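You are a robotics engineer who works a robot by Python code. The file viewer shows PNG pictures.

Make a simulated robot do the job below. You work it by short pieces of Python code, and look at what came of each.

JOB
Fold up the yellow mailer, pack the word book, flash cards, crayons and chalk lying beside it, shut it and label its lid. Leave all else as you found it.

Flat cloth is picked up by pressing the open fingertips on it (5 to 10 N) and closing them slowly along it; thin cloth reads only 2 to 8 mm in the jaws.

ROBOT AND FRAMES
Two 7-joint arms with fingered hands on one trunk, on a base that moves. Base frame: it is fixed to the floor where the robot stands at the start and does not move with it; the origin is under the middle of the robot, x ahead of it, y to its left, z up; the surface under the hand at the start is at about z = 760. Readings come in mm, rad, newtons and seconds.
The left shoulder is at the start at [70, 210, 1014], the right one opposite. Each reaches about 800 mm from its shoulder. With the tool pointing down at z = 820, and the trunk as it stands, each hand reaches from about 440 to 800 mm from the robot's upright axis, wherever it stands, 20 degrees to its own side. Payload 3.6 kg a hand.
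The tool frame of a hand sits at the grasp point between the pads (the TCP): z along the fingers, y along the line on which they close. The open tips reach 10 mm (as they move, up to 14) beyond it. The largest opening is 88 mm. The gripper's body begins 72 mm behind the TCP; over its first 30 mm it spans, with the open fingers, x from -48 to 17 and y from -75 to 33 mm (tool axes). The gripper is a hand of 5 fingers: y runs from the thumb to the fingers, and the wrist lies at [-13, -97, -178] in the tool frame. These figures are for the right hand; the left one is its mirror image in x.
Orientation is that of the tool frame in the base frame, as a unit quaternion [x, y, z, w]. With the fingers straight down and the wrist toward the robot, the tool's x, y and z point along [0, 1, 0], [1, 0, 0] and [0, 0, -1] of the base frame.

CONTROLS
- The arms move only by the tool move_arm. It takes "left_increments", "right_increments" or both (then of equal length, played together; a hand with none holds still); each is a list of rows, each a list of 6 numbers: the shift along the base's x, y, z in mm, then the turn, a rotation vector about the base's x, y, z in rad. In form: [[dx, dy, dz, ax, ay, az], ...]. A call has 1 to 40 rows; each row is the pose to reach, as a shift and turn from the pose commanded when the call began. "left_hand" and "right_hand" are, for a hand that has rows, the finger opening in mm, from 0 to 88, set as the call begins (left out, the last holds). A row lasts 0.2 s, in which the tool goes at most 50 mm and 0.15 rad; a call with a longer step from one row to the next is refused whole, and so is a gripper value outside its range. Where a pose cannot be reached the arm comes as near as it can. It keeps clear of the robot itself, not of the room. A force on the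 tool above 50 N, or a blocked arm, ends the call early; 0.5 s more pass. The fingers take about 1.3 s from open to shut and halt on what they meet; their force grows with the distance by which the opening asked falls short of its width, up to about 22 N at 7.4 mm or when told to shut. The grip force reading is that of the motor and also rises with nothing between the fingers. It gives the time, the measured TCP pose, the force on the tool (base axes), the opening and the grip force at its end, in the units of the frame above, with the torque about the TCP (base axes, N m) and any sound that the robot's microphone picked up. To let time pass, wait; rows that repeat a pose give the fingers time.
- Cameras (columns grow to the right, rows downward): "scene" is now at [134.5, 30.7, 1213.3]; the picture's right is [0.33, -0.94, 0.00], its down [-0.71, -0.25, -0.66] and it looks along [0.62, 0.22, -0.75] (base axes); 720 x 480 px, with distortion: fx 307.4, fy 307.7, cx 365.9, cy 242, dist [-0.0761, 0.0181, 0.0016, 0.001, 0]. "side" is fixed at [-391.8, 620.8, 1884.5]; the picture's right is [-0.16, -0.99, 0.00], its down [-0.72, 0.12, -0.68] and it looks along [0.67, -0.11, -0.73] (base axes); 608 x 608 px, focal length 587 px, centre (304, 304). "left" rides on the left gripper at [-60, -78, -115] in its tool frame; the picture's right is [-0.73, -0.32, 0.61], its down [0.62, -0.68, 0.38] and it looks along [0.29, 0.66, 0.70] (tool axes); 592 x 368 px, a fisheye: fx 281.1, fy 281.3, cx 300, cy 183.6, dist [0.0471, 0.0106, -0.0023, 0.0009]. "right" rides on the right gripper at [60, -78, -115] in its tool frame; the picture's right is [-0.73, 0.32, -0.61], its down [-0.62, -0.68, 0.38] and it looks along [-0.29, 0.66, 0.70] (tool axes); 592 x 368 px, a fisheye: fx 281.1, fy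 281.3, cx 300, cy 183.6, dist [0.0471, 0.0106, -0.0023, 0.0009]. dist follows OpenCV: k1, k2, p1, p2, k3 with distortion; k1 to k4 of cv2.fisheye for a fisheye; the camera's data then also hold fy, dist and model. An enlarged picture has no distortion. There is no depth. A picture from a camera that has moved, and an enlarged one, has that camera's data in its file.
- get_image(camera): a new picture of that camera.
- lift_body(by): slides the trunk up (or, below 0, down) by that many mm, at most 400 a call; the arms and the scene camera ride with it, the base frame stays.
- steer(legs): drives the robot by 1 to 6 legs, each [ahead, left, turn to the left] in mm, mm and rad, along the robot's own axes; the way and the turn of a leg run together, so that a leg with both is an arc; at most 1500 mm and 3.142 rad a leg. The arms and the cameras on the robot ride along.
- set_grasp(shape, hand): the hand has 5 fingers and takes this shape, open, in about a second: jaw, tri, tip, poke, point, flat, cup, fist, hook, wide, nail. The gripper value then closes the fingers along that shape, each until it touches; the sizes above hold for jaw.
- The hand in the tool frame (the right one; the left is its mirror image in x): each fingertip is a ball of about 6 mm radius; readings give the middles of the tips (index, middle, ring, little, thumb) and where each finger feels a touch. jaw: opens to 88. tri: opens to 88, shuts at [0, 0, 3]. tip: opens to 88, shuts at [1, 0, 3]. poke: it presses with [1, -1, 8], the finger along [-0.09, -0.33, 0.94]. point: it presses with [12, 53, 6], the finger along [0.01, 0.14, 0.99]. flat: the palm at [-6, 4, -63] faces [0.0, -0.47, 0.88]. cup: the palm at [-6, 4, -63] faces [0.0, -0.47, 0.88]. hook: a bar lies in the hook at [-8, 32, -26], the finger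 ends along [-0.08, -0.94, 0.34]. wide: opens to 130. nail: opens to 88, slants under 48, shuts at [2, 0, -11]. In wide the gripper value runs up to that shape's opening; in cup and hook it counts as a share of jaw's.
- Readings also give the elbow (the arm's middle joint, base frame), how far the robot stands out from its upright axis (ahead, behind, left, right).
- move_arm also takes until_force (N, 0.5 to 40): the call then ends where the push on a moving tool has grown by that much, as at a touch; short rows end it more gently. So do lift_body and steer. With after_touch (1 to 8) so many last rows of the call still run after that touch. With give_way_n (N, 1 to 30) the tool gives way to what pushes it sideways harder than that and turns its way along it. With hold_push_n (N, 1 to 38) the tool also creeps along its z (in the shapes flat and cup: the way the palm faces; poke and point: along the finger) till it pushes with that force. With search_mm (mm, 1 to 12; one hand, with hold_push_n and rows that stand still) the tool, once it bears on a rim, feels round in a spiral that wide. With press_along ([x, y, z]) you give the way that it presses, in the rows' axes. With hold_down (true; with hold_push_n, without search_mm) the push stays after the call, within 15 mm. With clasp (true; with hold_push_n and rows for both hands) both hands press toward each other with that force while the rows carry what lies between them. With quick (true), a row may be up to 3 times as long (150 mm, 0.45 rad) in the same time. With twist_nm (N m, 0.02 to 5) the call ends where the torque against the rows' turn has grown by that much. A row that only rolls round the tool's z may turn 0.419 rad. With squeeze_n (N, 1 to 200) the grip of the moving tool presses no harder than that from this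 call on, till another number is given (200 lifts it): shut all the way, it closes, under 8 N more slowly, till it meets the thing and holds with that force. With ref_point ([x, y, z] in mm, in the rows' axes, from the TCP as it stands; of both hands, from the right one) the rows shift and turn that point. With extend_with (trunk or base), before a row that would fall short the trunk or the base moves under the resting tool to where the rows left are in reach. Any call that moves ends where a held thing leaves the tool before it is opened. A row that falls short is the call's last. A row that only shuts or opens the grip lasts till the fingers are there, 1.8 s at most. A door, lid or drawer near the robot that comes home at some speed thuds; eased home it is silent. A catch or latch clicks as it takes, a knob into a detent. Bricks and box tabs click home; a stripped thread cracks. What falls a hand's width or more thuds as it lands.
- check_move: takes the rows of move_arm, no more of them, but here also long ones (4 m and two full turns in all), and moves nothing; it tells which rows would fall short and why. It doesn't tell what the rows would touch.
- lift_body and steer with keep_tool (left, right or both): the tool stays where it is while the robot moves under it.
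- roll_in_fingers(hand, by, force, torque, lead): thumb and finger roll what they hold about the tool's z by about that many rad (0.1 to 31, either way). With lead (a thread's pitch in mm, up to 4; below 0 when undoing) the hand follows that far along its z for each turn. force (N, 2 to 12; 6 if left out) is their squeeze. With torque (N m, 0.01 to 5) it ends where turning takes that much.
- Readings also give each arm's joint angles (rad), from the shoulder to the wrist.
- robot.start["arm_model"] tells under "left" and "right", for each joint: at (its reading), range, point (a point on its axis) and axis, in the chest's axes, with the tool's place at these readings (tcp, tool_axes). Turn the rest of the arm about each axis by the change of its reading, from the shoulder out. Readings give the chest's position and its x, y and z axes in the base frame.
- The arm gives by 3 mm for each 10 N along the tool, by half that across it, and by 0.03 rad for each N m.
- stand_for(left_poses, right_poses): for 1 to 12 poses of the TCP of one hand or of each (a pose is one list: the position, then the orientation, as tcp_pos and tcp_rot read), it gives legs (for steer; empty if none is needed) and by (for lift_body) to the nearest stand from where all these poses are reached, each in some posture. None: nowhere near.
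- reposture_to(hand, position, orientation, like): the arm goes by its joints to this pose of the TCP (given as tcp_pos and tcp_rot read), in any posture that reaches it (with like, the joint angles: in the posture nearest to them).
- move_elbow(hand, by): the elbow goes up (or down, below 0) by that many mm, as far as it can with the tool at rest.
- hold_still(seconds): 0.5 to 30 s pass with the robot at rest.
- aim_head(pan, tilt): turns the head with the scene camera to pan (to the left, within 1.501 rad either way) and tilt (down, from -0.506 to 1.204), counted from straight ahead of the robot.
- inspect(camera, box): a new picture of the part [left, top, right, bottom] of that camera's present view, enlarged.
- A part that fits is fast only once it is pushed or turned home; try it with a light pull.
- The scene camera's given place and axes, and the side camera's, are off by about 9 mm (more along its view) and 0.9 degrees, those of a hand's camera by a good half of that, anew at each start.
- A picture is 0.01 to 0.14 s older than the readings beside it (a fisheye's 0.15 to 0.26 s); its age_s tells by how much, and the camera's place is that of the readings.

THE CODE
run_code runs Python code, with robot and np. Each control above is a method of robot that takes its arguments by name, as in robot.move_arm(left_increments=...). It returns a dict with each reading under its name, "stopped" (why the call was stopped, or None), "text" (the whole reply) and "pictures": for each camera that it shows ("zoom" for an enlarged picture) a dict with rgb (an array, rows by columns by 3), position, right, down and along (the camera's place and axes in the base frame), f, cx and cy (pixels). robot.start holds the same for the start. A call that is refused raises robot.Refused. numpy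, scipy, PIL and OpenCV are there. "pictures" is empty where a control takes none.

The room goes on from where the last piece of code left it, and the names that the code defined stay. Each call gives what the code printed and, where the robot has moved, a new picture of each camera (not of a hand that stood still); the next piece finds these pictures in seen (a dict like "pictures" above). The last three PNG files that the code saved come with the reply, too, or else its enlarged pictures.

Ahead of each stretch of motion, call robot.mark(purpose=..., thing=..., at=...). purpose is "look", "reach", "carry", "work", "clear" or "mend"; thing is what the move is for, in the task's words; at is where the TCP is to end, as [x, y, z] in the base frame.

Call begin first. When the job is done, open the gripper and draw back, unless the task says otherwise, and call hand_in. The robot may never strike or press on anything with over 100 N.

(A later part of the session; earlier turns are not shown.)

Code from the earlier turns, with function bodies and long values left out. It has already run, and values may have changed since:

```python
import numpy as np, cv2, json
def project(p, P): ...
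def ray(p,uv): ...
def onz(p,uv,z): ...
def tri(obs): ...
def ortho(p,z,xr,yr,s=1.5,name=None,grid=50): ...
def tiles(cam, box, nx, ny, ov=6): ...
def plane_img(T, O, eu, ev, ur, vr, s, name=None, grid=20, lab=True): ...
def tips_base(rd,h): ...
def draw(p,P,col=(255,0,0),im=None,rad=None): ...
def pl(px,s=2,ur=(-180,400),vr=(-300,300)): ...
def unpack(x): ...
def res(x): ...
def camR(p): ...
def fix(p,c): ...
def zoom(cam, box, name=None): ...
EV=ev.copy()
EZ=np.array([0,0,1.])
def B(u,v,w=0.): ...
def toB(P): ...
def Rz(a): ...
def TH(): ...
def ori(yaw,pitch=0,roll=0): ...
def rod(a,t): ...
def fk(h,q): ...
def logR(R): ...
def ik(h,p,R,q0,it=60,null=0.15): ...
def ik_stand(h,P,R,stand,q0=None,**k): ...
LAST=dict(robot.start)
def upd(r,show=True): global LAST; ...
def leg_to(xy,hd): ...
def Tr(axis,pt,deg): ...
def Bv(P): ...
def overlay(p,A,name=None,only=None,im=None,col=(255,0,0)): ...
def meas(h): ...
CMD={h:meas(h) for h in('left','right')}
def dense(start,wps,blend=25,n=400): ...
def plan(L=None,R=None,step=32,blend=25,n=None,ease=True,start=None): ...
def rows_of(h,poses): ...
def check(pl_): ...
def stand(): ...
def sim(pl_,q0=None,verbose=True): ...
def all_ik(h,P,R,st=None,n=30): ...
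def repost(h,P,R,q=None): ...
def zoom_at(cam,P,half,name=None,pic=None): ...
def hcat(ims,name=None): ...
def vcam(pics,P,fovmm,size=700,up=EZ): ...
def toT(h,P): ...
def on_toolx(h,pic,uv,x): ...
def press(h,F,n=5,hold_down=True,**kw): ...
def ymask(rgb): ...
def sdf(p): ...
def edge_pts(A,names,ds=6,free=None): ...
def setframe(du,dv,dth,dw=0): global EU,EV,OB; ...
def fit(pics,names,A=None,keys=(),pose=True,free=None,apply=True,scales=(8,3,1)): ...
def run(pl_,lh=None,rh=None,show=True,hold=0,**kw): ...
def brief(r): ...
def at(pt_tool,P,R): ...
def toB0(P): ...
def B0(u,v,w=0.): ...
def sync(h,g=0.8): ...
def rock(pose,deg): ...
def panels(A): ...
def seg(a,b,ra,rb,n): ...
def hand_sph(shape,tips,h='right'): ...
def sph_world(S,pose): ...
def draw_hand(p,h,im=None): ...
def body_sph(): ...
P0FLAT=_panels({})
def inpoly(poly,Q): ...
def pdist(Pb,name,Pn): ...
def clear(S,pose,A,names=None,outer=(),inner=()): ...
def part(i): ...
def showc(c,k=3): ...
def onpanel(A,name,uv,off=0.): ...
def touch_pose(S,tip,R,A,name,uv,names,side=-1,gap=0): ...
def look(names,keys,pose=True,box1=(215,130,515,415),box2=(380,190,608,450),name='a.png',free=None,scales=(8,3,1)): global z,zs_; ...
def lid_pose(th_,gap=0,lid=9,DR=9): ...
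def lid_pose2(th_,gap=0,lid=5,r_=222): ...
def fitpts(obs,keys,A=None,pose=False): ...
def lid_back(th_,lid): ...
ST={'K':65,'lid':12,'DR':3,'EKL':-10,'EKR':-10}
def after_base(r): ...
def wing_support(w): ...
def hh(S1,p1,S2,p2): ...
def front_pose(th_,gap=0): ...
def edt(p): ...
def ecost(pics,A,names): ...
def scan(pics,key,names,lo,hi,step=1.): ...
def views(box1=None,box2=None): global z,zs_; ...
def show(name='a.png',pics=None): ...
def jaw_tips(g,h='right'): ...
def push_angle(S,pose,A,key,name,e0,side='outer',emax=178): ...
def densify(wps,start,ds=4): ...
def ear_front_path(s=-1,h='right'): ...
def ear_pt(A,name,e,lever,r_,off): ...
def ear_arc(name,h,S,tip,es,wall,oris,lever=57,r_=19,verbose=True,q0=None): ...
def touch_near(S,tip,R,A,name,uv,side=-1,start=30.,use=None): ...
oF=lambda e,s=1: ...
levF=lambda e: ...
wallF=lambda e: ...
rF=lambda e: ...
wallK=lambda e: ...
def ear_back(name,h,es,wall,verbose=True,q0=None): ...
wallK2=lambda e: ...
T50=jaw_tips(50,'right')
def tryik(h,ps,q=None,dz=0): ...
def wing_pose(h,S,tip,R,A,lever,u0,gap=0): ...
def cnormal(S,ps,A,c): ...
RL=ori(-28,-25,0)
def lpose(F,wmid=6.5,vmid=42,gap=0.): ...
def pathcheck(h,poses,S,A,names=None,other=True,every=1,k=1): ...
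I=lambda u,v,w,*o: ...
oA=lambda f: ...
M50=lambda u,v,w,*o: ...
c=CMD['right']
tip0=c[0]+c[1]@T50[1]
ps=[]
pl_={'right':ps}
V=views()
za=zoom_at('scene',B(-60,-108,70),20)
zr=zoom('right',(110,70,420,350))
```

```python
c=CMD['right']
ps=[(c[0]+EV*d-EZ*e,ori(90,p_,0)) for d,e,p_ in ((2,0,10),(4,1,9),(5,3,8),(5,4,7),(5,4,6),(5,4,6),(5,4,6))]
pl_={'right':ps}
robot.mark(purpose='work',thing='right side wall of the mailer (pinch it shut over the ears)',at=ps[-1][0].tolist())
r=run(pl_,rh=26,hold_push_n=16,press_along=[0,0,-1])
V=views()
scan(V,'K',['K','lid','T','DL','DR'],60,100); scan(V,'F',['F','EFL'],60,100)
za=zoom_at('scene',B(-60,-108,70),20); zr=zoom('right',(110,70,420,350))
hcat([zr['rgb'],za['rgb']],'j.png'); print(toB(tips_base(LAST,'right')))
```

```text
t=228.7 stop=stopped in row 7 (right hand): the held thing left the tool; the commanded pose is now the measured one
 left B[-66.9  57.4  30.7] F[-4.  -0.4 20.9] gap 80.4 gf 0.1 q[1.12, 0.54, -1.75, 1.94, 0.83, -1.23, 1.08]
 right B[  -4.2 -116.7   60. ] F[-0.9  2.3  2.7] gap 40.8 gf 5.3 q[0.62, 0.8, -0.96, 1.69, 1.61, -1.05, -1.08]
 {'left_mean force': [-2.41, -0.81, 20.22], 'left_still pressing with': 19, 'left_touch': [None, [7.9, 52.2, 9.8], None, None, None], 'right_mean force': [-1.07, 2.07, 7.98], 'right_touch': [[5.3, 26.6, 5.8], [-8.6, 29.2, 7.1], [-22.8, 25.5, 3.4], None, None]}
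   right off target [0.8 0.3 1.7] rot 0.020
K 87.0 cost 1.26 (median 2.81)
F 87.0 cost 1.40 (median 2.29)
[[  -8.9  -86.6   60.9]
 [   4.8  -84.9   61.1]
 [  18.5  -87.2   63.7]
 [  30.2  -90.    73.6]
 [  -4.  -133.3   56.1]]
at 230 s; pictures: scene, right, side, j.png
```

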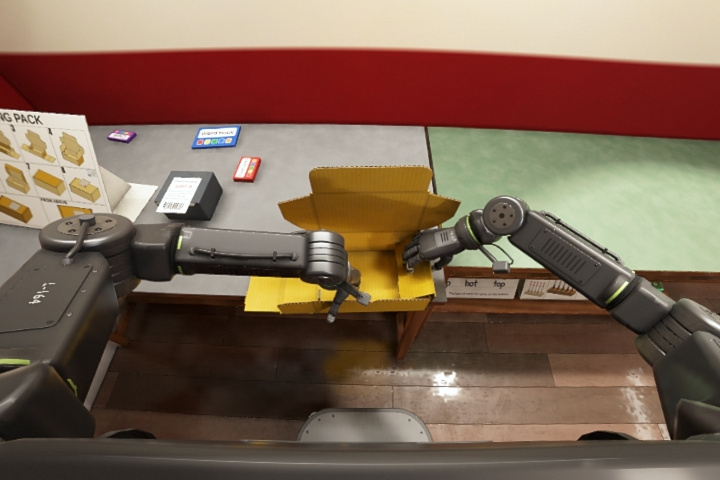

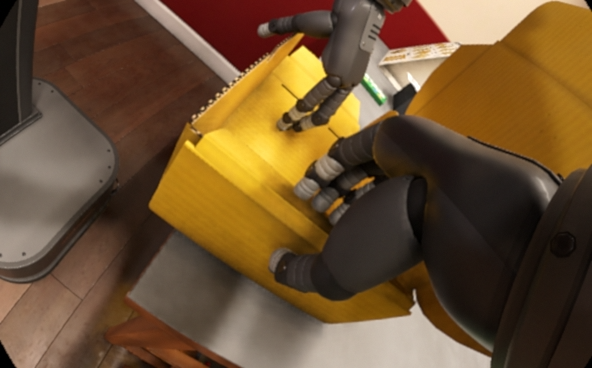

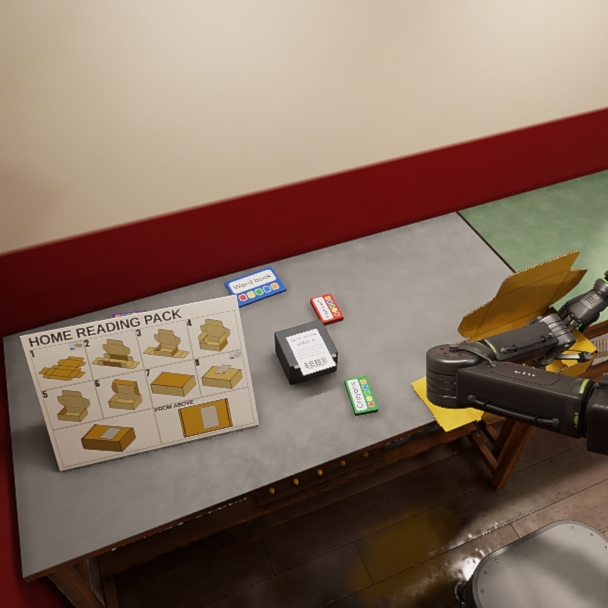

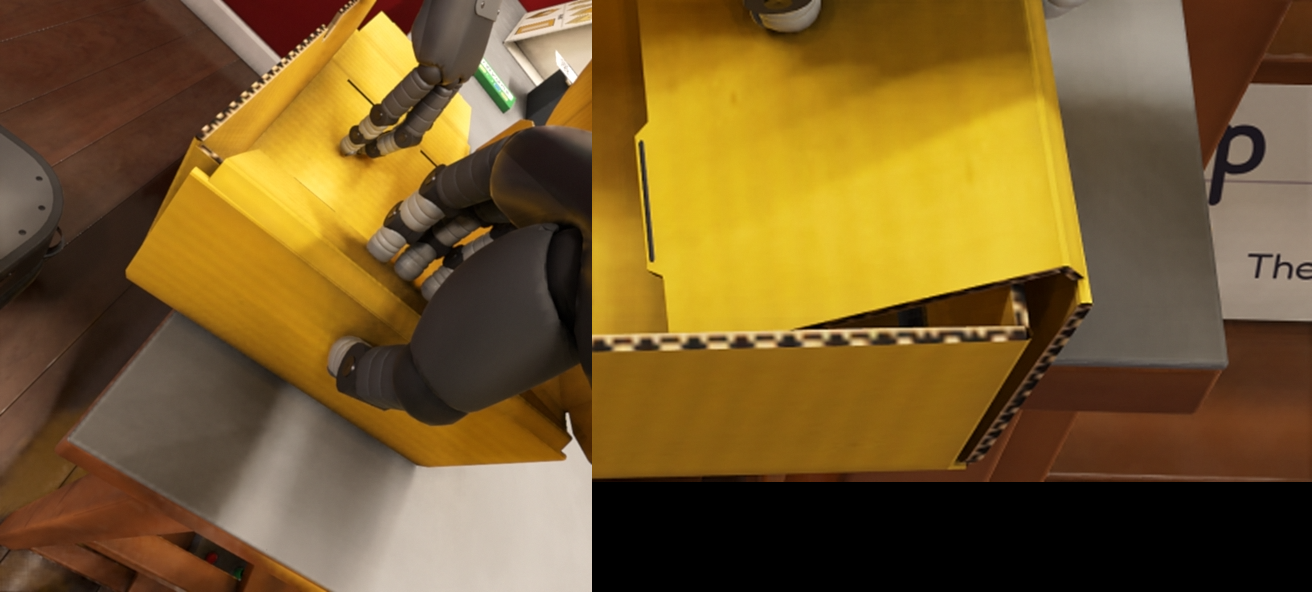

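```python
p,R=meas('right'); CMD['right']=(p,R)
tgt=(B(-5,-116,36),ori(90,1,0))
pl_=plan(R=[tgt],n=6,ease=False)
robot.mark(purpose='work',thing='right inner wall of the mailer (turn it down to the floor)',at=tgt[0].tolist())
r=run(pl_,until_force=14)
V=views()
scan(V,'K',['K','lid','T','DL','DR'],60,100); scan(V,'F',['F','EFL'],60,100)
za=zoom_at('scene',B(-40,-100,50),28); zr=zoom('right',(110,70,420,350))
hcat([zr['rgb'],za['rgb']],'k.png'); print(toB(tips_base(LAST,'right')))
```

```text
t=231.2 stop=stopped in row 4 (right hand): the held thing left the tool; the commanded pose is now the measured one
 left B[-67.5  57.1  30.9] F[-3.5  1.1 18.8] gap 80.4 gf 0.1 q[1.12, 0.54, -1.75, 1.94, 0.83, -1.23, 1.08]
 right B[  -5.6 -116.1   52. ] F[-0.5  1.7  0. ] gap 33.5 gf 4.8 q[0.63, 0.78, -0.97, 1.68, 1.57, -1.06, -1.06]
 {'left_still pressing with': 19, 'left_touch': [None, [7.3, 52.3, 10.3], None, None, None], 'right_touch': [[4.3, 23.2, 6.2], None, None, None, [1.0, -7.0, 2.3]]}
   right off target [-0.6 -0.1 16. ] rot 0.069
K 86.0 cost 1.15 (median 2.81)
F 86.0 cost 1.39 (median 2.31)
[[ -10.4  -89.7   50.9]
 [   3.3  -87.9   51.1]
 [  16.9  -89.4   53.8]
 [  29.5  -92.8   63.8]
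 [  -7.4 -128.9   49.2]]
at 232 s; pictures: scene, right, side, k.png
```

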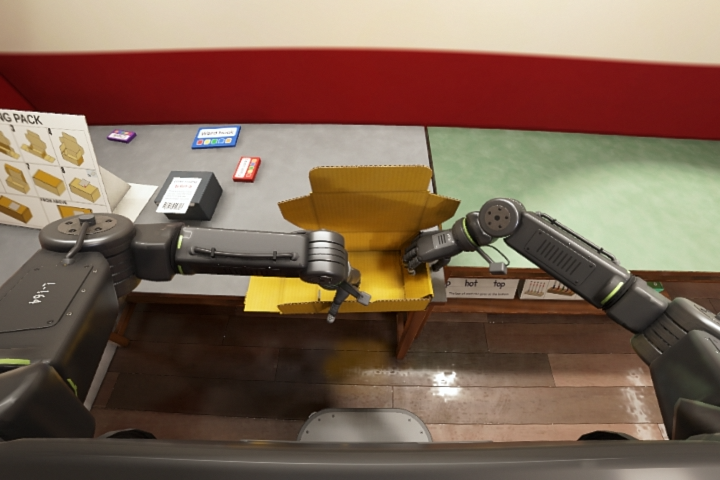

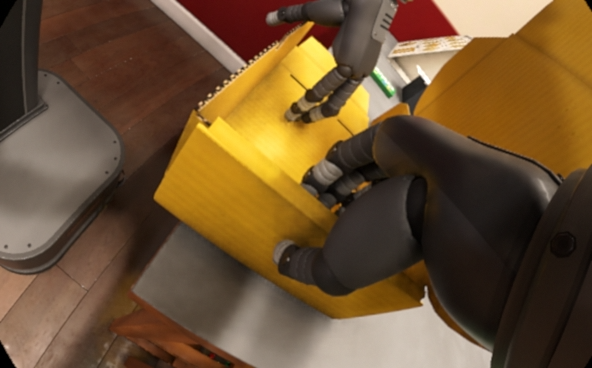

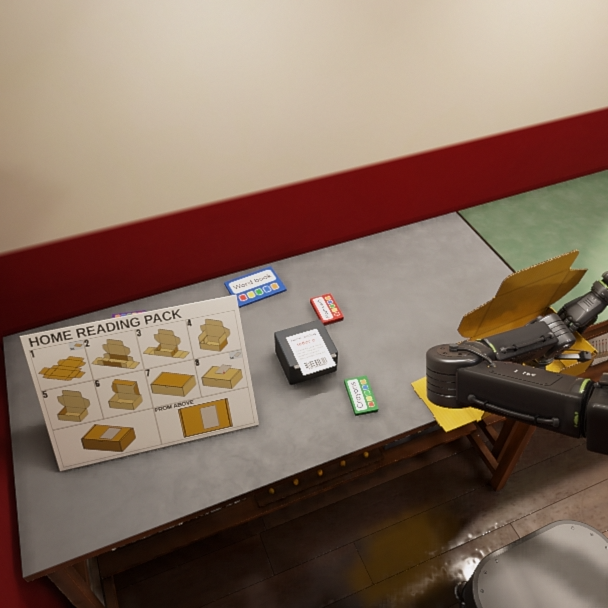

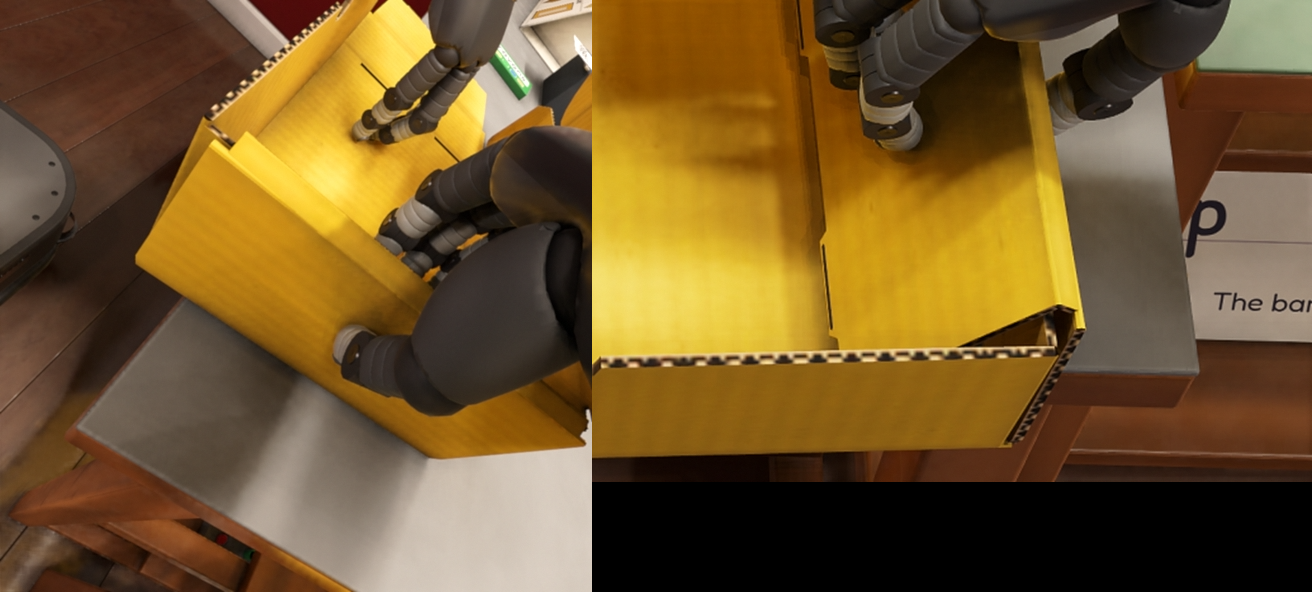

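```python
p,R=meas('right'); CMD['right']=(p,R)
tgt=(B(-5,-122,32),ori(90,0,0))
pl_=plan(R=[tgt],n=5,ease=False)
robot.mark(purpose='work',thing='right inner wall of the mailer (turn it down to the floor)',at=tgt[0].tolist())
r=run(pl_,rh=36,until_force=14)
V=views()
scan(V,'K',['K','lid','T','DL','DR'],60,100); scan(V,'F',['F','EFL'],60,100)
za=zoom_at('scene',B(-40,-100,50),28); zr=zoom('right',(110,70,420,350))
hcat([zr['rgb'],za['rgb']],'l.png'); print(toB(tips_base(LAST,'right')))
```

```text
t=234.1 stop=None
 left B[-67.3  57.6  31.2] F[-3.5  0.8 18.2] gap 80.4 gf 0.0 q[1.12, 0.54, -1.75, 1.94, 0.83, -1.23, 1.08]
 right B[  -4.2 -122.3   31.7] F[0.5 1.5 0.3] gap 33.8 gf 0.1 q[0.65, 0.76, -1.02, 1.65, 1.48, -1.07, -1.02]
 {'left_still pressing with': 19, 'left_touch': [None, [7.1, 51.4, 9.6], None, None, [1.1, -34.6, -32.3]], 'right_touch': [None, [-8.5, 18.9, 4.2], [-23.0, 20.2, 0.5], None, None]}
   right off target [ 0.8 -0.3 -0.3] rot 0.003
K 83.0 cost 1.48 (median 2.79)
F 85.0 cost 1.35 (median 2.30)
[[  -8.   -96.7   28.3]
 [   4.7  -97.2   28.4]
 [  18.6  -98.5   31.9]
 [  30.8  -96.9   41.1]
 [  -4.6 -136.8   31.2]]
at 235 s; pictures: scene, right, left, side, l.png
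```

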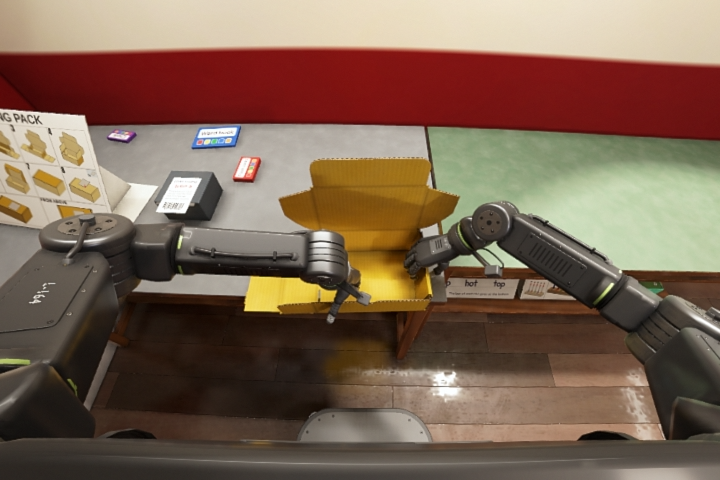

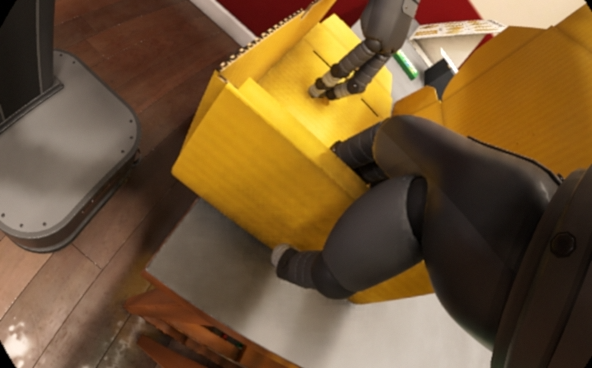

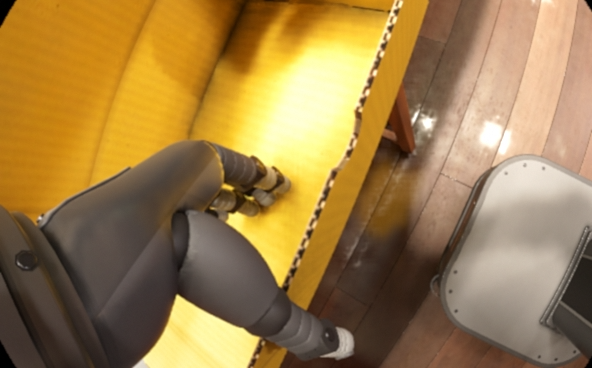

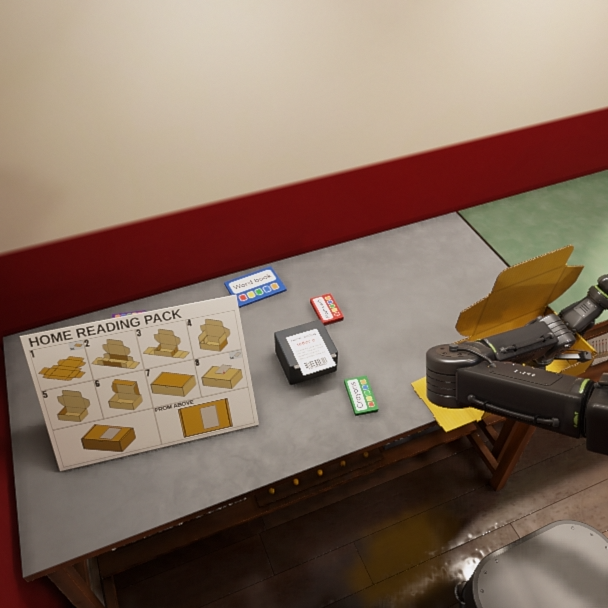

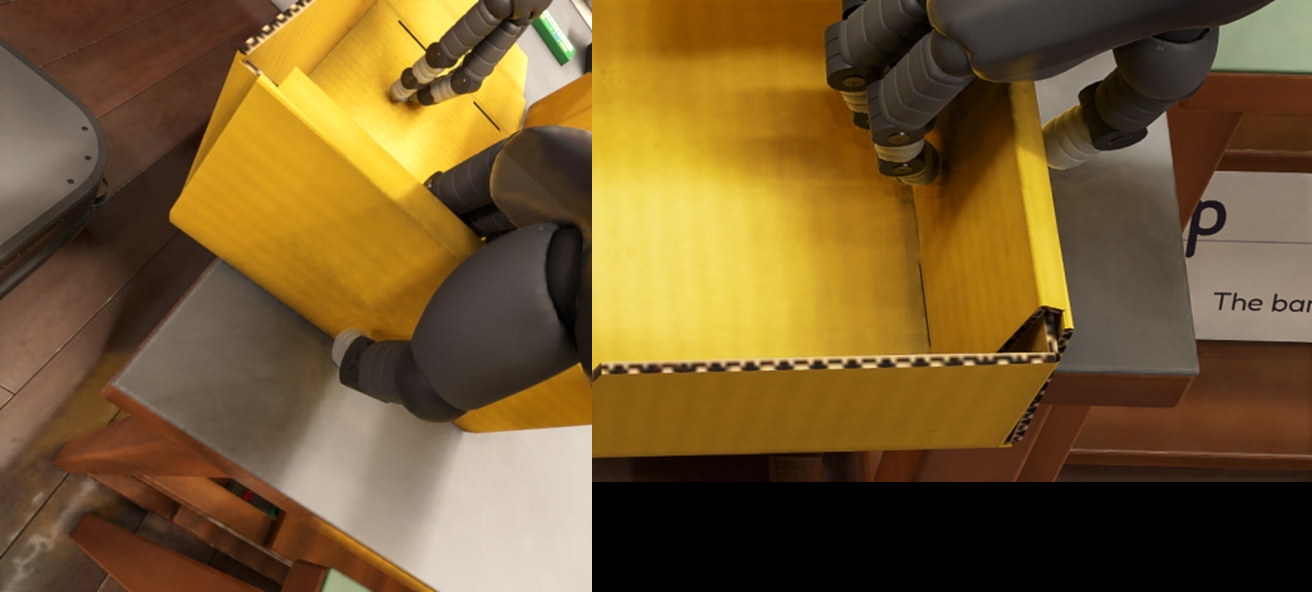

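```python
tgt=(B(-5,-120,28),ori(90,0,0))
pl_=plan(R=[tgt],n=3,ease=False)
robot.mark(purpose='work',thing='right inner wall of the mailer (press it out against the ears)',at=tgt[0].tolist())
r=run(pl_,rh=0,hold=3,squeeze_n=14)
print([l for l in r['text'].split('\n') if 'sound' in l.lower() or 'click' in l.lower()])
V=views()
scan(V,'K',['K','lid','T','DL','DR'],60,100); scan(V,'F',['F','EFL'],60,100)
za=zoom_at('scene',B(-40,-100,40),24); zr=zoom('right',(110,70,420,350))
hcat([zr['rgb'],za['rgb']],'m.png'); print(toB(tips_base(LAST,'right')))
```

```text
t=237.2 stop=None
 left B[-68.   55.3  30.3] F[-3.   0.9 17.7] gap 79.7 gf 0.0 q[1.12, 0.54, -1.75, 1.94, 0.83, -1.23, 1.08]
 right B[  -4.8 -123.5   24.8] F[-1.2 -4.   0.4] gap 15.9 gf 13.7 q[0.64, 0.76, -1.02, 1.64, 1.48, -1.06, -1.03]
 {'left_mean force': [-4.5, 0.14, 19.12], 'left_still pressing with': 19, 'left_touch': [None, [6.7, 52.3, 10.4], None, None, None], 'right_mean force': [0.26, -0.36, 0.5], 'right_touch': [[5.4, 12.9, 2.8], [-10.4, 13.2, 2.1], None, None, [-1.1, 2.5, -0.3]]}
   right off target [ 0.2 -3.5 -3.2] rot 0.002
[]
K 82.0 cost 1.55 (median 2.78)
F 88.0 cost 1.41 (median 2.29)
[[  -9.5 -106.6   22.7]
 [   4.3 -105.6   22.8]
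 [  18.1 -104.2   25. ]
 [  31.6 -103.7   34.9]
 [  -4.7 -124.6   24. ]]
at 237 s; pictures: scene, right, side, m.png
```

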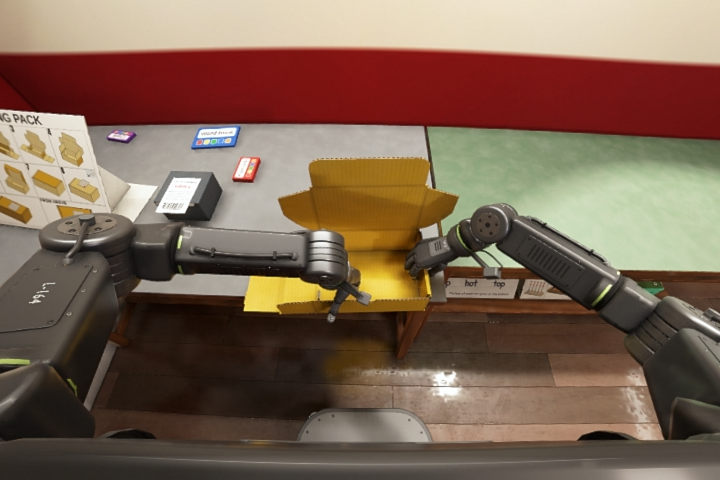

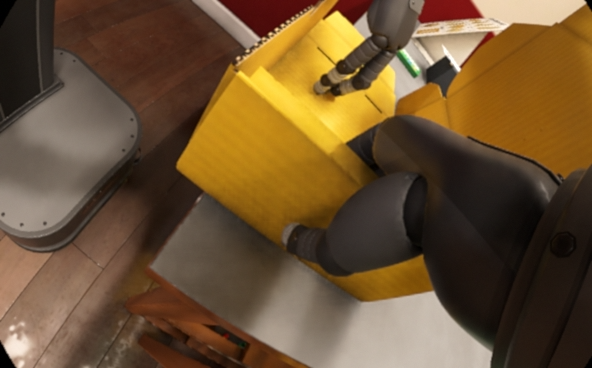

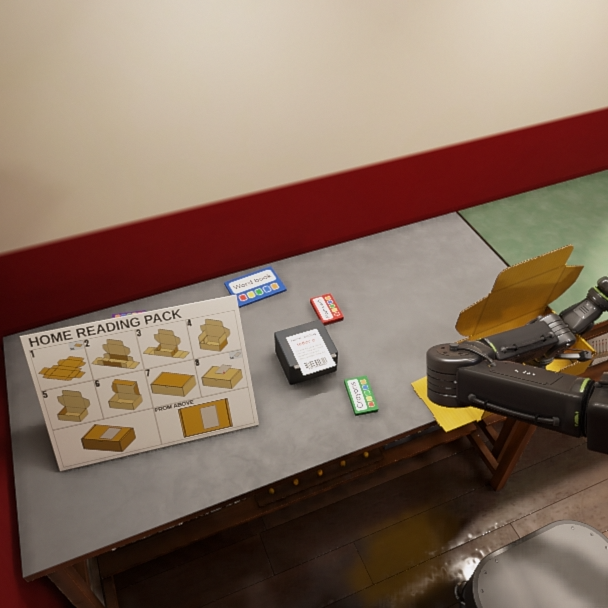

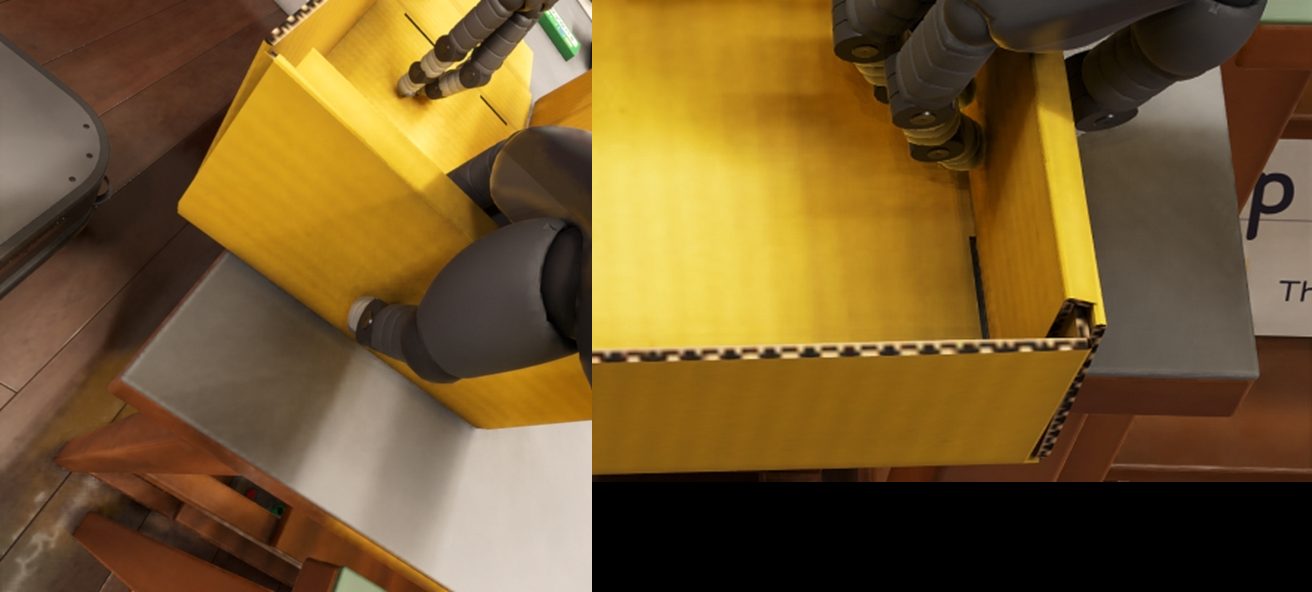

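```python
c=CMD['right']; tg=(c[0]-EV*2.5,c[1])
pl_={'right':[tg]*8}
robot.mark(purpose='work',thing='right inner wall of the mailer (press its top down till the tabs click)',at=(tg[0]-EZ*8).tolist())
r=run(pl_,hold_push_n=22,press_along=[0,0,-1])
print(r['text'][:200]); print([ (k,v) for k,v in r.items() if 'sound' in k.lower() or 'hear' in k.lower()])
V=views()
scan(V,'K',['K','lid','T','DL','DR'],60,100); scan(V,'F',['F','EFL'],60,100)
za=zoom_at('scene',B(-40,-100,40),24); zr=zoom('right',(110,70,420,350))
hcat([zr['rgb'],za['rgb']],'n.png'); print(toB(tips_base(LAST,'right')))
```

```text
t=239.7 stop=None
 left B[-66.9  55.2  30.5] F[-2.3  1.3 21.4] gap 86.4 gf 0.1 q[1.11, 0.54, -1.75, 1.93, 0.83, -1.23, 1.08]
 right B[  -5.  -123.8   15.3] F[-0.5 -2.4 16.2] gap 13.7 gf 14.0 q[0.62, 0.74, -1.02, 1.6, 1.48, -1.05, -1.07]
 {'left_mean force': [-2.83, 0.56, 18.27], 'left_still pressing with': 19, 'left_touch': [None, [7.0, 52.1, 9.8], None, None, [0.0, -32.1, -34.8]], 'right_mean force': [0.22, -3.68, 13.99], 'right_touch': [[4.7, 11.5, 2.1], [-9.3, 11.8, 1.8], [-23.2, 12.5, -0.9], [-41.0, 13.5, -61.0], [0.3, 2.5, 0.9]]}
   right off target [ -0.   -1.3 -12.7] rot 0.008
clock: 239.7
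left_tcp_pos: [290.0, 1.8, 792.7]
left_tcp_rot: [0.762, 0.616, -0.123, -0.159]
left_force: [-2.6, 0.6, 21.4]
left_mean force: [-2.83, 0.56, 18.27]
left_still pressing with: 19
left_ft_tor
[]
K 82.0 cost 1.52 (median 2.79)
F 88.0 cost 1.44 (median 2.27)
[[ -10.4 -108.2   13. ]
 [   3.8 -106.8   12.8]
 [  17.3 -106.4   16. ]
 [  29.9 -106.9   25.5]
 [  -4.4 -124.2   14.3]]
at 240 s; pictures: scene, right, side, n.png
```

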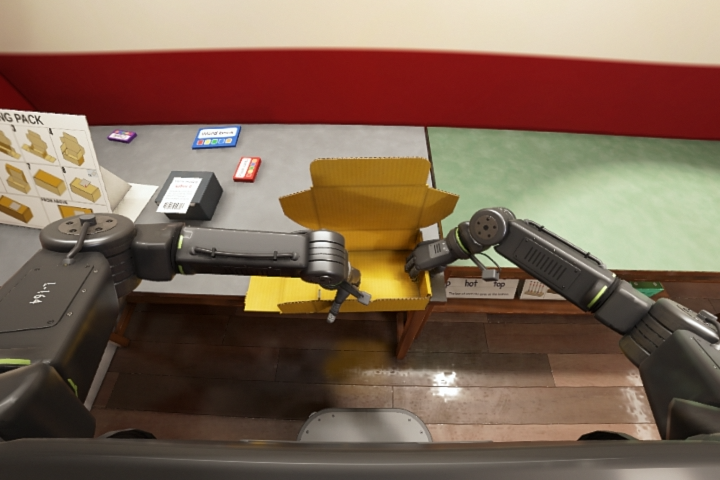

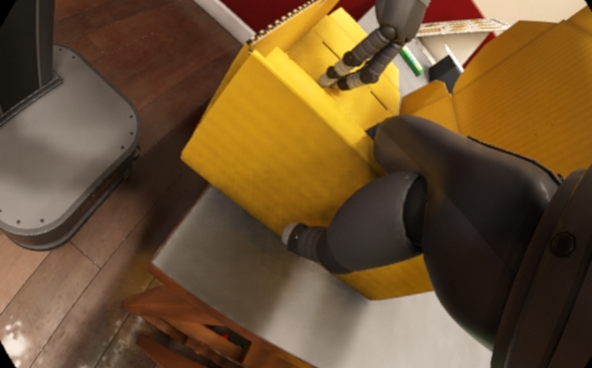

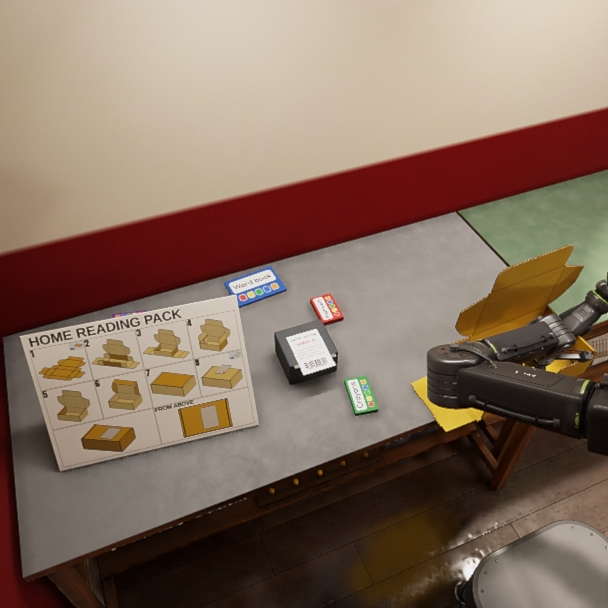

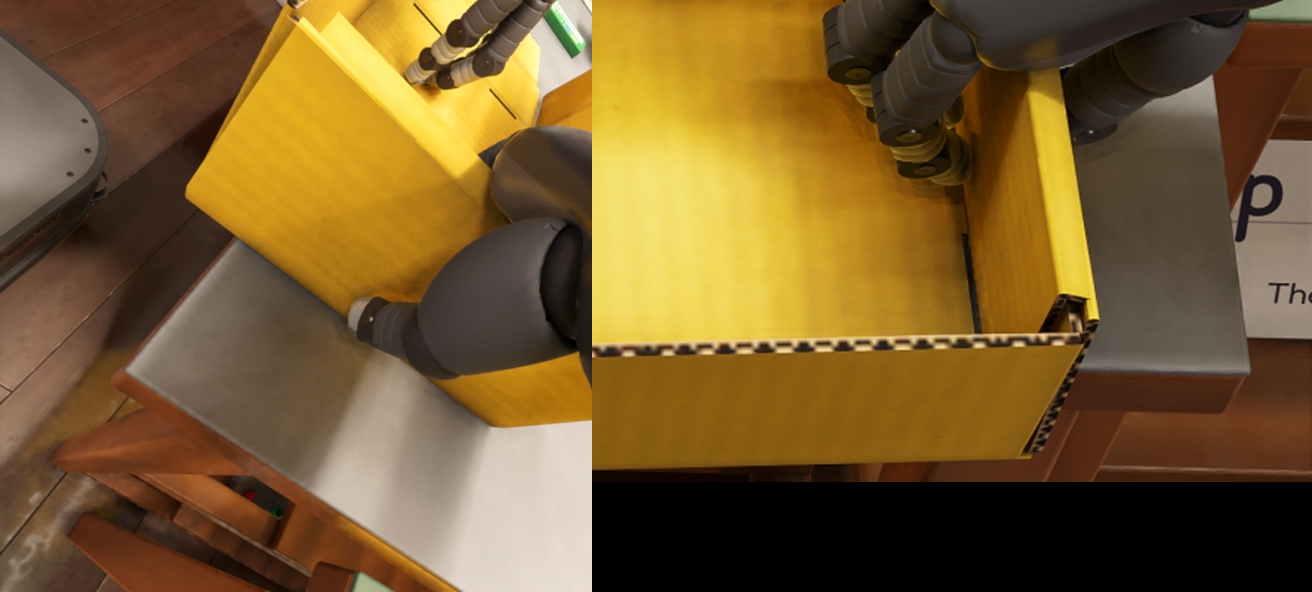

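```python
print(r['text']); print(list(r.keys()))
za=zoom_at('scene',B(-40,-112,0),9); zl=zoom('left',(220,0,420,70))
hcat([za['rgb'],zl['rgb']],'o.png')
zb=zoom_at('scene',B(-74,-116,75),8); zc=zoom_at('side',B(-74,-116,72),10)
hcat([zb['rgb'],zc['rgb']],'p.png')
```

```text
clock: 239.7
left_tcp_pos: [290.0, 1.8, 792.7]
left_tcp_rot: [0.762, 0.616, -0.123, -0.159]
left_force: [-2.6, 0.6, 21.4]
left_mean force: [-2.83, 0.56, 18.27]
left_still pressing with: 19
left_ft_torque: [-0.01, -0.88, 0.01]
left_finger_gap: 86.4
left_grip_force: 0.1
left_shape: jaw
left_fingertips: [[-5.4, 49.3, 2.1], [9.6, 49.8, 3.1], [22.9, 50.2, 0.4], [36.4, 47.2, -15.5], [0.3, -50.0, 0.9]]
left_touch: [-, [7.0, 52.1, 9.8], -, -, [0.0, -32.1, -34.8]]
left_joint angles: [1.114, 0.536, -1.752, 1.932, 0.827, -1.23, 1.079]
left_elbow: [158.3, 276.9, 1074.6]
right_tcp_pos: [399.0, -153.0, 777.5]
right_tcp_rot: [-0.141, 0.99, 0.003, 0.002]
right_force: [0.2, -2.4, 16.2]
right_mean force: [0.22, -3.68, 13.99]
right_ft_torque: [0.03, -0.03, 0.08]
right_finger_gap: 13.7
right_grip_force: 14.0
right_shape: jaw
right_fingertips: [[5.3, 15.6, 2.3], [-8.9, 16.9, 2.6], [-22.4, 17.3, -0.5], [-35.0, 16.8, -10.0], [-0.6, -0.4, 1.0]]
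right_touch: [[4.7, 11.5, 2.1], [-9.3, 11.8, 1.8], [-23.2, 12.5, -0.9], [-41.0, 13.5, -61.0], [0.3, 2.5, 0.9]]
right_joint angles: [0.625, 0.744, -1.019, 1.604, 1.48, -1.047, -1.068]
right_elbow: [261.8, -468.9, 1013.9]
right joints allow a turn about the tool's z of: [1.745, -2.443]
trunk travel left (down, up): [-737.0, 203.0]
robot x, y, heading: [-61.5, -138.7, 0.268]
stands out: [506.0, 267.0, 405.0, 478.0]
chest position: [-60.9, -141.1, 1201.5]
chest axes: [[0.9653, 0.2612, 0.0014], [-0.2612, 0.9653, 0.0002], [-0.0013, -0.0006, 1.0]]
head pan, tilt: [-0.002, 1.0]
['stopped', 'text', 'clock', 'left_tcp_pos', 'left_tcp_rot', 'left_force', 'left_mean force', 'left_still pressing with', 'left_ft_torque', 'left_finger_gap', 'left_grip_force', 'left_shape', 'left_fingertips', 'left_touch', 'left_joint angles', 'left_elbow', 'right_tcp_pos', 'right_tcp_rot', 'right_force', 'right_mean force', 'right_ft_torque', 'right_finger_gap', 'right_grip_force', 'right_shape', 'right_fingertips', 'right_touch', 'right_joint angles', 'right_elbow', "right joints allow a turn about the tool's z of", 'trunk travel left (down, up)', 'robot x, y, heading', 'stands out', 'chest position', 'chest axes', 'head pan, tilt', 'pictures']
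at 240 s; pictures: o.png, p.png
```

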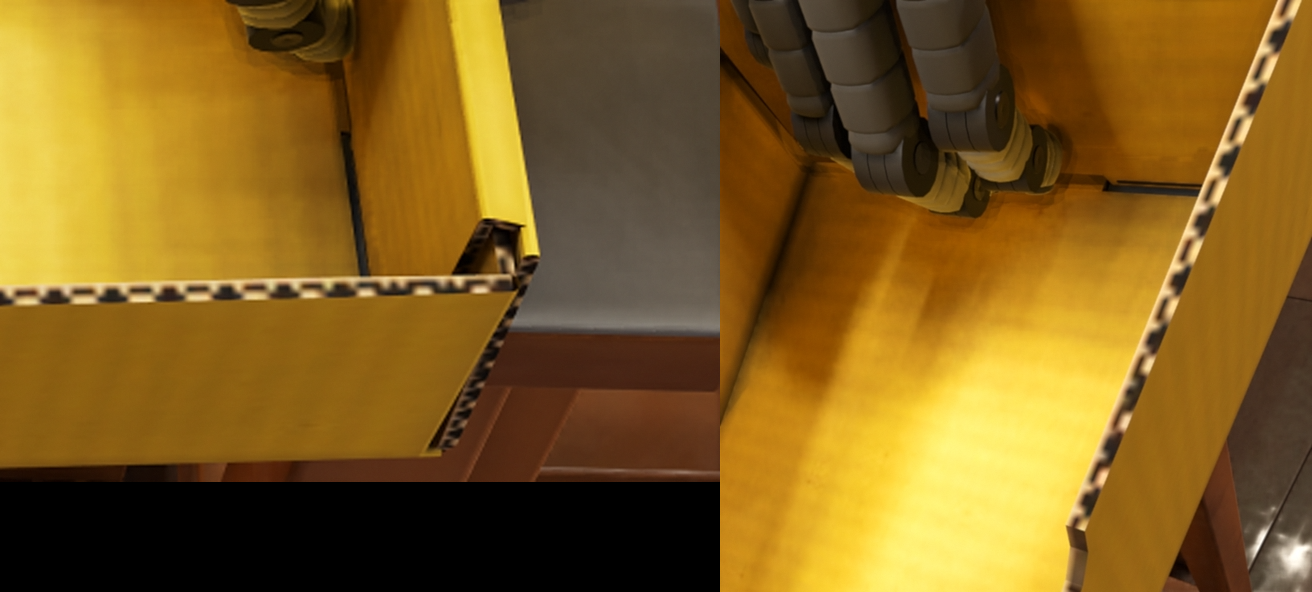

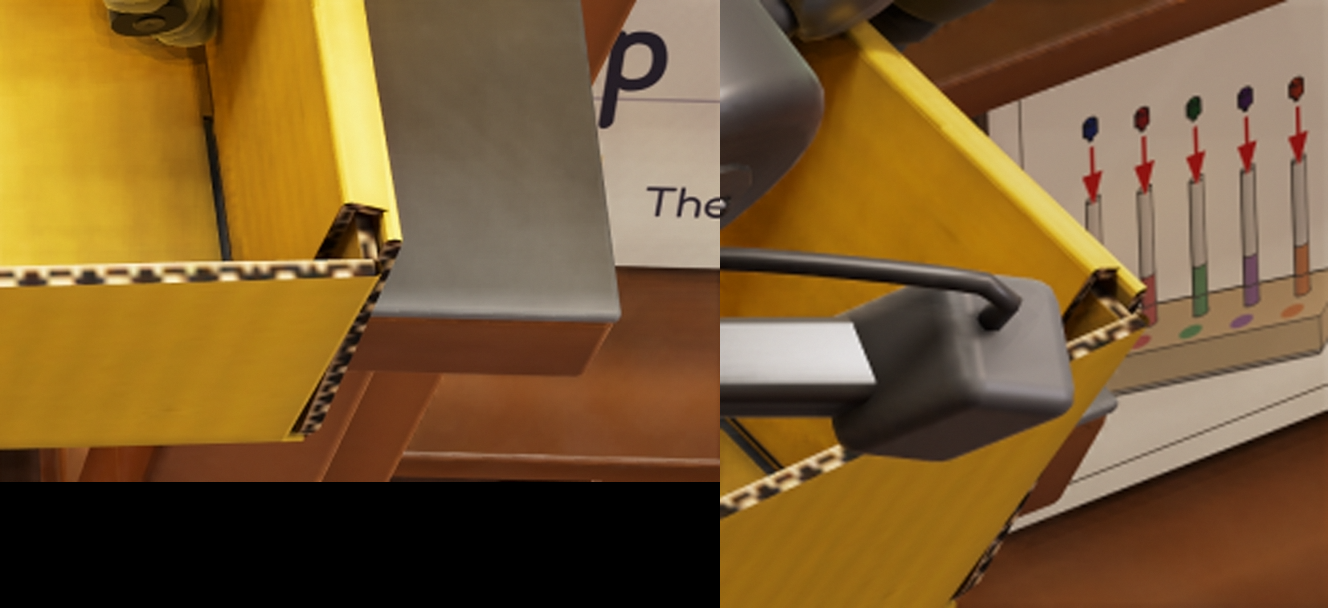

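```python
ST.update(WR=90,SR=78,IR=103,EFR=90,EKR=90)
TL50=jaw_tips(50,'left'); SL50=hand_sph('jaw',TL50,'left')
OTH=lambda name:[k for k in P0FLAT if k!=name and not k.startswith('slot')]
best=[]
for yaw in(0,-15,-30,-45):
  for pit in(-40,-28,-15,0):
    for roll in(-15,-25,-35,-45):
        R=ori(yaw,pit,roll); A={**ST,'EKL':-6}
        P,n=onpanel(A,'EKL',(76.5+50,115.7+42)); ps=at(TL50[0],P-n*10,R)
        c=clear(SL50,ps,A,OTH('EKL')); c2=clear(SL50,ps,A,('EKL',))
        q,ep,er,mg,pts=ik_stand('left',*ps,stand(),np.array([1.2,0.6,-1.5,1.3,1.7,-1.0,0.3]),it=60,null=0.05)
        if ep<1 and c[0][0]>5 and c2[0][0]>-1: best.append((round(mg,2),yaw,pit,roll,showc(c,1),showc(c2,1),np.round(q,1).tolist()))
for b in sorted(best,reverse=True)[:14]: print(b)
```

```text
(np.float64(0.94), -15, 0, -35, 'DL-palm0 30 @(198,162)', 'EKL-index6 2 @(127,158)', [0.8, 0.9, -1.4, 1.6, 1.6, -0.4, 0.3])
(np.float64(0.89), -15, 0, -45, 'WL-ring6 32 @(78,177)', 'EKL-index6 2 @(127,158)', [0.6, 0.9, -1.0, 1.5, 1.9, -0.5, -0.1])
(np.float64(0.87), 0, -15, -35, 'DL-palm1 28 @(206,166)', 'EKL-index6 2 @(127,158)', [0.9, 0.9, -1.4, 1.6, 1.5, -0.5, 0.6])
(np.float64(0.87), 0, -15, -45, 'WL-ring6 29 @(78,178)', 'EKL-index6 2 @(127,158)', [0.7, 0.9, -1.2, 1.5, 1.8, -0.5, 0.3])
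(np.float64(0.87), -30, 0, -15, 'DL-palm1 11 @(206,167)', 'EKL-index6 2 @(127,158)', [1.0, 0.9, -1.5, 1.6, 1.3, -0.5, 0.3])
(np.float64(0.86), 0, 0, -45, 'WL-ring6 29 @(78,178)', 'EKL-index6 2 @(127,158)', [0.7, 1.0, -1.3, 1.7, 1.1, -0.2, 1.0])
(np.float64(0.84), -15, 0, -25, 'DL-palm0 19 @(198,162)', 'EKL-index6 2 @(127,158)', [0.9, 0.9, -1.5, 1.7, 1.1, -0.4, 0.7])
(np.float64(0.84), -30, 0, -25, 'DL-palm0 22 @(197,161)', 'EKL-index6 2 @(127,158)', [0.9, 0.9, -1.3, 1.5, 1.7, -0.6, -0.1])
(np.float64(0.78), 0, 0, -35, 'DL-palm0 27 @(198,162)', 'EKL-ring6 2 @(113,182)', [0.7, 1.0, -1.3, 1.7, 0.7, -0.4, 1.3])
(np.float64(0.76), -15, 0, -15, 'DL-palm1 8 @(205,166)', 'EKL-index6 2 @(127,158)', [1.0, 0.9, -1.5, 1.8, 0.8, -0.6, 0.9])
(np.float64(0.74), 0, -15, -25, 'DL-palm2 14 @(217,173)', 'EKL-ring6 2 @(117,184)', [1.0, 0.9, -1.5, 1.6, 1.2, -0.7, 0.9])
(np.float64(0.71), 0, 0, -25, 'DL-palm0 16 @(197,161)', 'EKL-ring6 1 @(117,184)', [0.8, 0.9, -1.4, 1.8, 0.5, -0.6, 1.4])
(np.float64(0.71), -45, 0, -15, 'DL-palm0 14 @(196,160)', 'EKL-index6 2 @(127,158)', [0.9, 0.8, -1.3, 1.5, 1.7, -0.7, -0.3])
(np.float64(0.69), -30, 0, -35, 'DL-palm0 33 @(197,161)', 'EKL-index6 2 @(127,158)', [0.7, 0.8, -1.1, 1.4, 1.9, -0.7, -0.3])
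at 240 s; pictures: none, as the robot has not moved
```

```python
XE=[-6,30,70,105,130,160]
oKL=lambda e:(np.interp(e,XE,[-25,-40,-58,-66,-58,-42]),np.interp(e,XE,[-12,-10,-4,0,4,8]),np.interp(e,XE,[-28,-22,-14,-6,-2,0]))
def earK_left(es,K,verbose=True):
    out=[]; q=np.array([1.0,0.8,-1.4,1.5,1.7,-0.7,0.2])
    for e in es:
        A={**ST,'K':K(e) if callable(K) else K,'EKL':e}; R=ori(*oKL(e))
        t=np.interp(e,[95,135],[0,1]); tip=TL50[0]*(1-t)+TL50[1]*t
        ps,c=touch_near(SL50,tip,R,A,'EKL',(76.5+np.interp(e,[-6,40,110,160],[50,44,32,28]),115.7+np.interp(e,[-6,40,110,160],[42,48,54,56])),start=18.)
        out.append(ps); q,txt=tryik('left',ps,q)
        if verbose: print(e,toB(ps[0]+R@tip),showc(c,1),'|',showc(clear(SL50,ps,A,OTH('EKL')),2),'|',hh(SL50,ps,hand_sph('jaw',LAST['right_fingertips'],'right'),meas('right')),txt)
    return out
arcL=earK_left([-6,10,30,50,70,90,110,130,147,160],lambda e:np.interp(e,[-6,10],[82,88]))
IL=lambda u,v,w,*o: at(TL50[0],B(u,v,w),ori(*o))
p,R=meas('left'); CMD['left']=(p-EZ*5.5,CMD['left'][1])
st=toB(arcL[0][0]+arcL[0][1]@TL50[0]); print(st)
wL=[(B(-72,56,45),RL),(B(-76,75,92),ori(-28,-20,-4)),IL(-10,185,108,-28,-14,-18),IL(70,215,76,*oKL(-6)),IL(st[0]+12,208,st[2],*oKL(-6)),IL(st[0]+12,st[1],st[2],*oKL(-6))]
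pl_=plan(L=wL,step=28,blend=12); sim(pl_)
pathcheck('left',pl_['left'],SL50,ST,other=False,k=2)
```

```text
-6 [ 94.7 156.7  47.2] EKL-index6 0 @(127,158) | DL-palm1 24 @(206,167); K-index6 36 @(127,116) | 244 index6/ring2 e0/0.00 m0.59 [0.9, 0.8, -1.3, 1.4, 1.7, -0.8, 0.0]
10 [ 77.4 160.3  47.2] EKL-index6 0 @(124,160) | DL-palm1 23 @(206,167); WL-ring6 34 @(78,182) | 243 index6/ring2 e0/0.00 m0.55 [0.9, 0.8, -1.3, 1.5, 1.6, -0.9, -0.1]
30 [ 60.8 159.6  45.1] EKL-index6 0 @(122,162) | DL-palm0 11 @(194,159); WL-ring6 31 @(78,180) | 237 index5/middle2 e0/0.00 m0.52 [0.9, 0.9, -1.3, 1.5, 1.6, -0.9, -0.2]
50 [ 45.  152.4  42.7] EKL-index6 0 @(119,165) | DL-palm0 7 @(191,157); K-middle3 29 @(140,116) | 225 index4/middle2 e0/0.00 m0.54 [0.9, 0.9, -1.3, 1.6, 1.6, -0.9, -0.3]
70 [ 34.1 143.2  39.6] EKL-index4 0 @(133,156) | DL-palm5 8 @(186,153); K-middle3 22 @(138,116) | 212 index4/middle2 e0/0.00 m0.56 [0.9, 0.9, -1.3, 1.6, 1.6, -0.9, -0.4]
90 [ 25.5 131.4  36.5] EKL-index3 0 @(140,160) | DL-palm10 5 @(182,150); K-ring3 19 @(138,116) | 198 index4/middle2 e0/0.00 m0.61 [0.8, 0.9, -1.3, 1.7, 1.5, -0.8, -0.5]
110 [ 21.  113.4  33.2] EKL-middle3 -4 @(136,158) | DL-palm10 11 @(174,141); K-little3 16 @(148,116) | 176 index3/middle2 e0/0.00 m0.67 [0.8, 0.9, -1.3, 1.7, 1.4, -0.7, -0.4]
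130 [24.5 93.7 31.5] EKL-middle3 -3 @(136,170) | K-little4 20 @(141,107); DL-little2 21 @(161,112) | 153 index4/middle2 e0/0.00 m0.67 [0.7, 0.9, -1.2, 1.8, 1.0, -0.7, -0.1]
147 [32.9 78.6 29.8] EKL-middle3 -1 @(135,174) | K-little4 17 @(140,96); WL-thumb0 17 @(-15,119) | 138 index4/middle2 e0/0.00 m0.63 [0.6, 0.8, -1.2, 1.9, 0.7, -0.7, 0.2]
160 [42.1 69.  28.5] EKL-ring4 -1 @(128,161) | K-little4 11 @(139,89); lid-little3 13 @(152,90) | 130 index4/middle2 e0/0.00 m0.62 [0.5, 0.7, -1.1, 1.9, 0.5, -0.7, 0.4]
[ 94.7 156.7  47.2]
sim left rows 18 bad [] min margin 0.24 at 0 q [0.94, 0.79, -1.29, 1.34, 1.71, -0.84, -0.03] elbow [-175.   417.9  307.3]
0 [-69.4  55.6  34.8] F-thumb3 -2 @(-152,64); floor-middle6 13 @(-42,51) 
1 [-72.5  58.7  51.3] F-thumb2 7 @(-152,70); floor-middle6 30 @(-44,54) 
2 [-74.4  67.6  73.6] F-thumb0 16 @(-152,82); EFL-thumb0 34 @(-150,116) 
3 [-73.9  80.9  92.5] F-index6 21 @(-152,63); EFL-thumb0 33 @(-150,116) 
4 [-66.  104.6  97.4] F-thumb0 27 @(-152,116); EFL-thumb0 28 @(-149,118) 
5 [-57.9 128.7 101.7] EFL-thumb0 31 @(-148,142); F-thumb0 38 @(-152,116) 
6 [-49.7 152.7 106.1] EFL-thumb0 37 @(-146,162); F-index6 52 @(-152,116) 
7 [-41.6 176.8 110.5] EFL-thumb0 50 @(-144,166); DL-ring1 60 @(219,173) 
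8 [-32.9 200.3 114.3] DL-middle2 57 @(217,173); EFL-thumb0 66 @(-136,183) 
9 [-13.8 212.2 107.8] DL-middle2 47 @(217,173); EFL-thumb0 73 @(-134,187) 
10 [  8.5 220.6  98.1] DL-index2 39 @(217,173); EKL-middle4 56 @(135,184) 
11 [ 30.9 229.   88.4] EKL-middle5 42 @(134,187); DL-index1 42 @(217,173) 
12 [ 52.6 233.8  76.9] EKL-index6 30 @(134,187); DL-index1 54 @(217,173) 
13 [ 72.6 230.2  61.2] EKL-index6 17 @(134,187); IL-middle6 50 @(73,220) 
14 [ 83.7 217.6  52.5] EKL-index6 11 @(128,187); WL-middle6 48 @(78,194) 
15 [ 83.7 198.3  52.5] EKL-index6 8 @(128,181); DL-palm1 46 @(215,172) 
16 [ 83.7 184.7  52.5] EKL-index6 10 @(128,167); DL-palm2 36 @(217,173) 
17 [ 83.7 176.8  52.5] EKL-index6 11 @(128,159); DL-palm2 29 @(217,173)
at 240 s; pictures: none, as the robot has not moved
```

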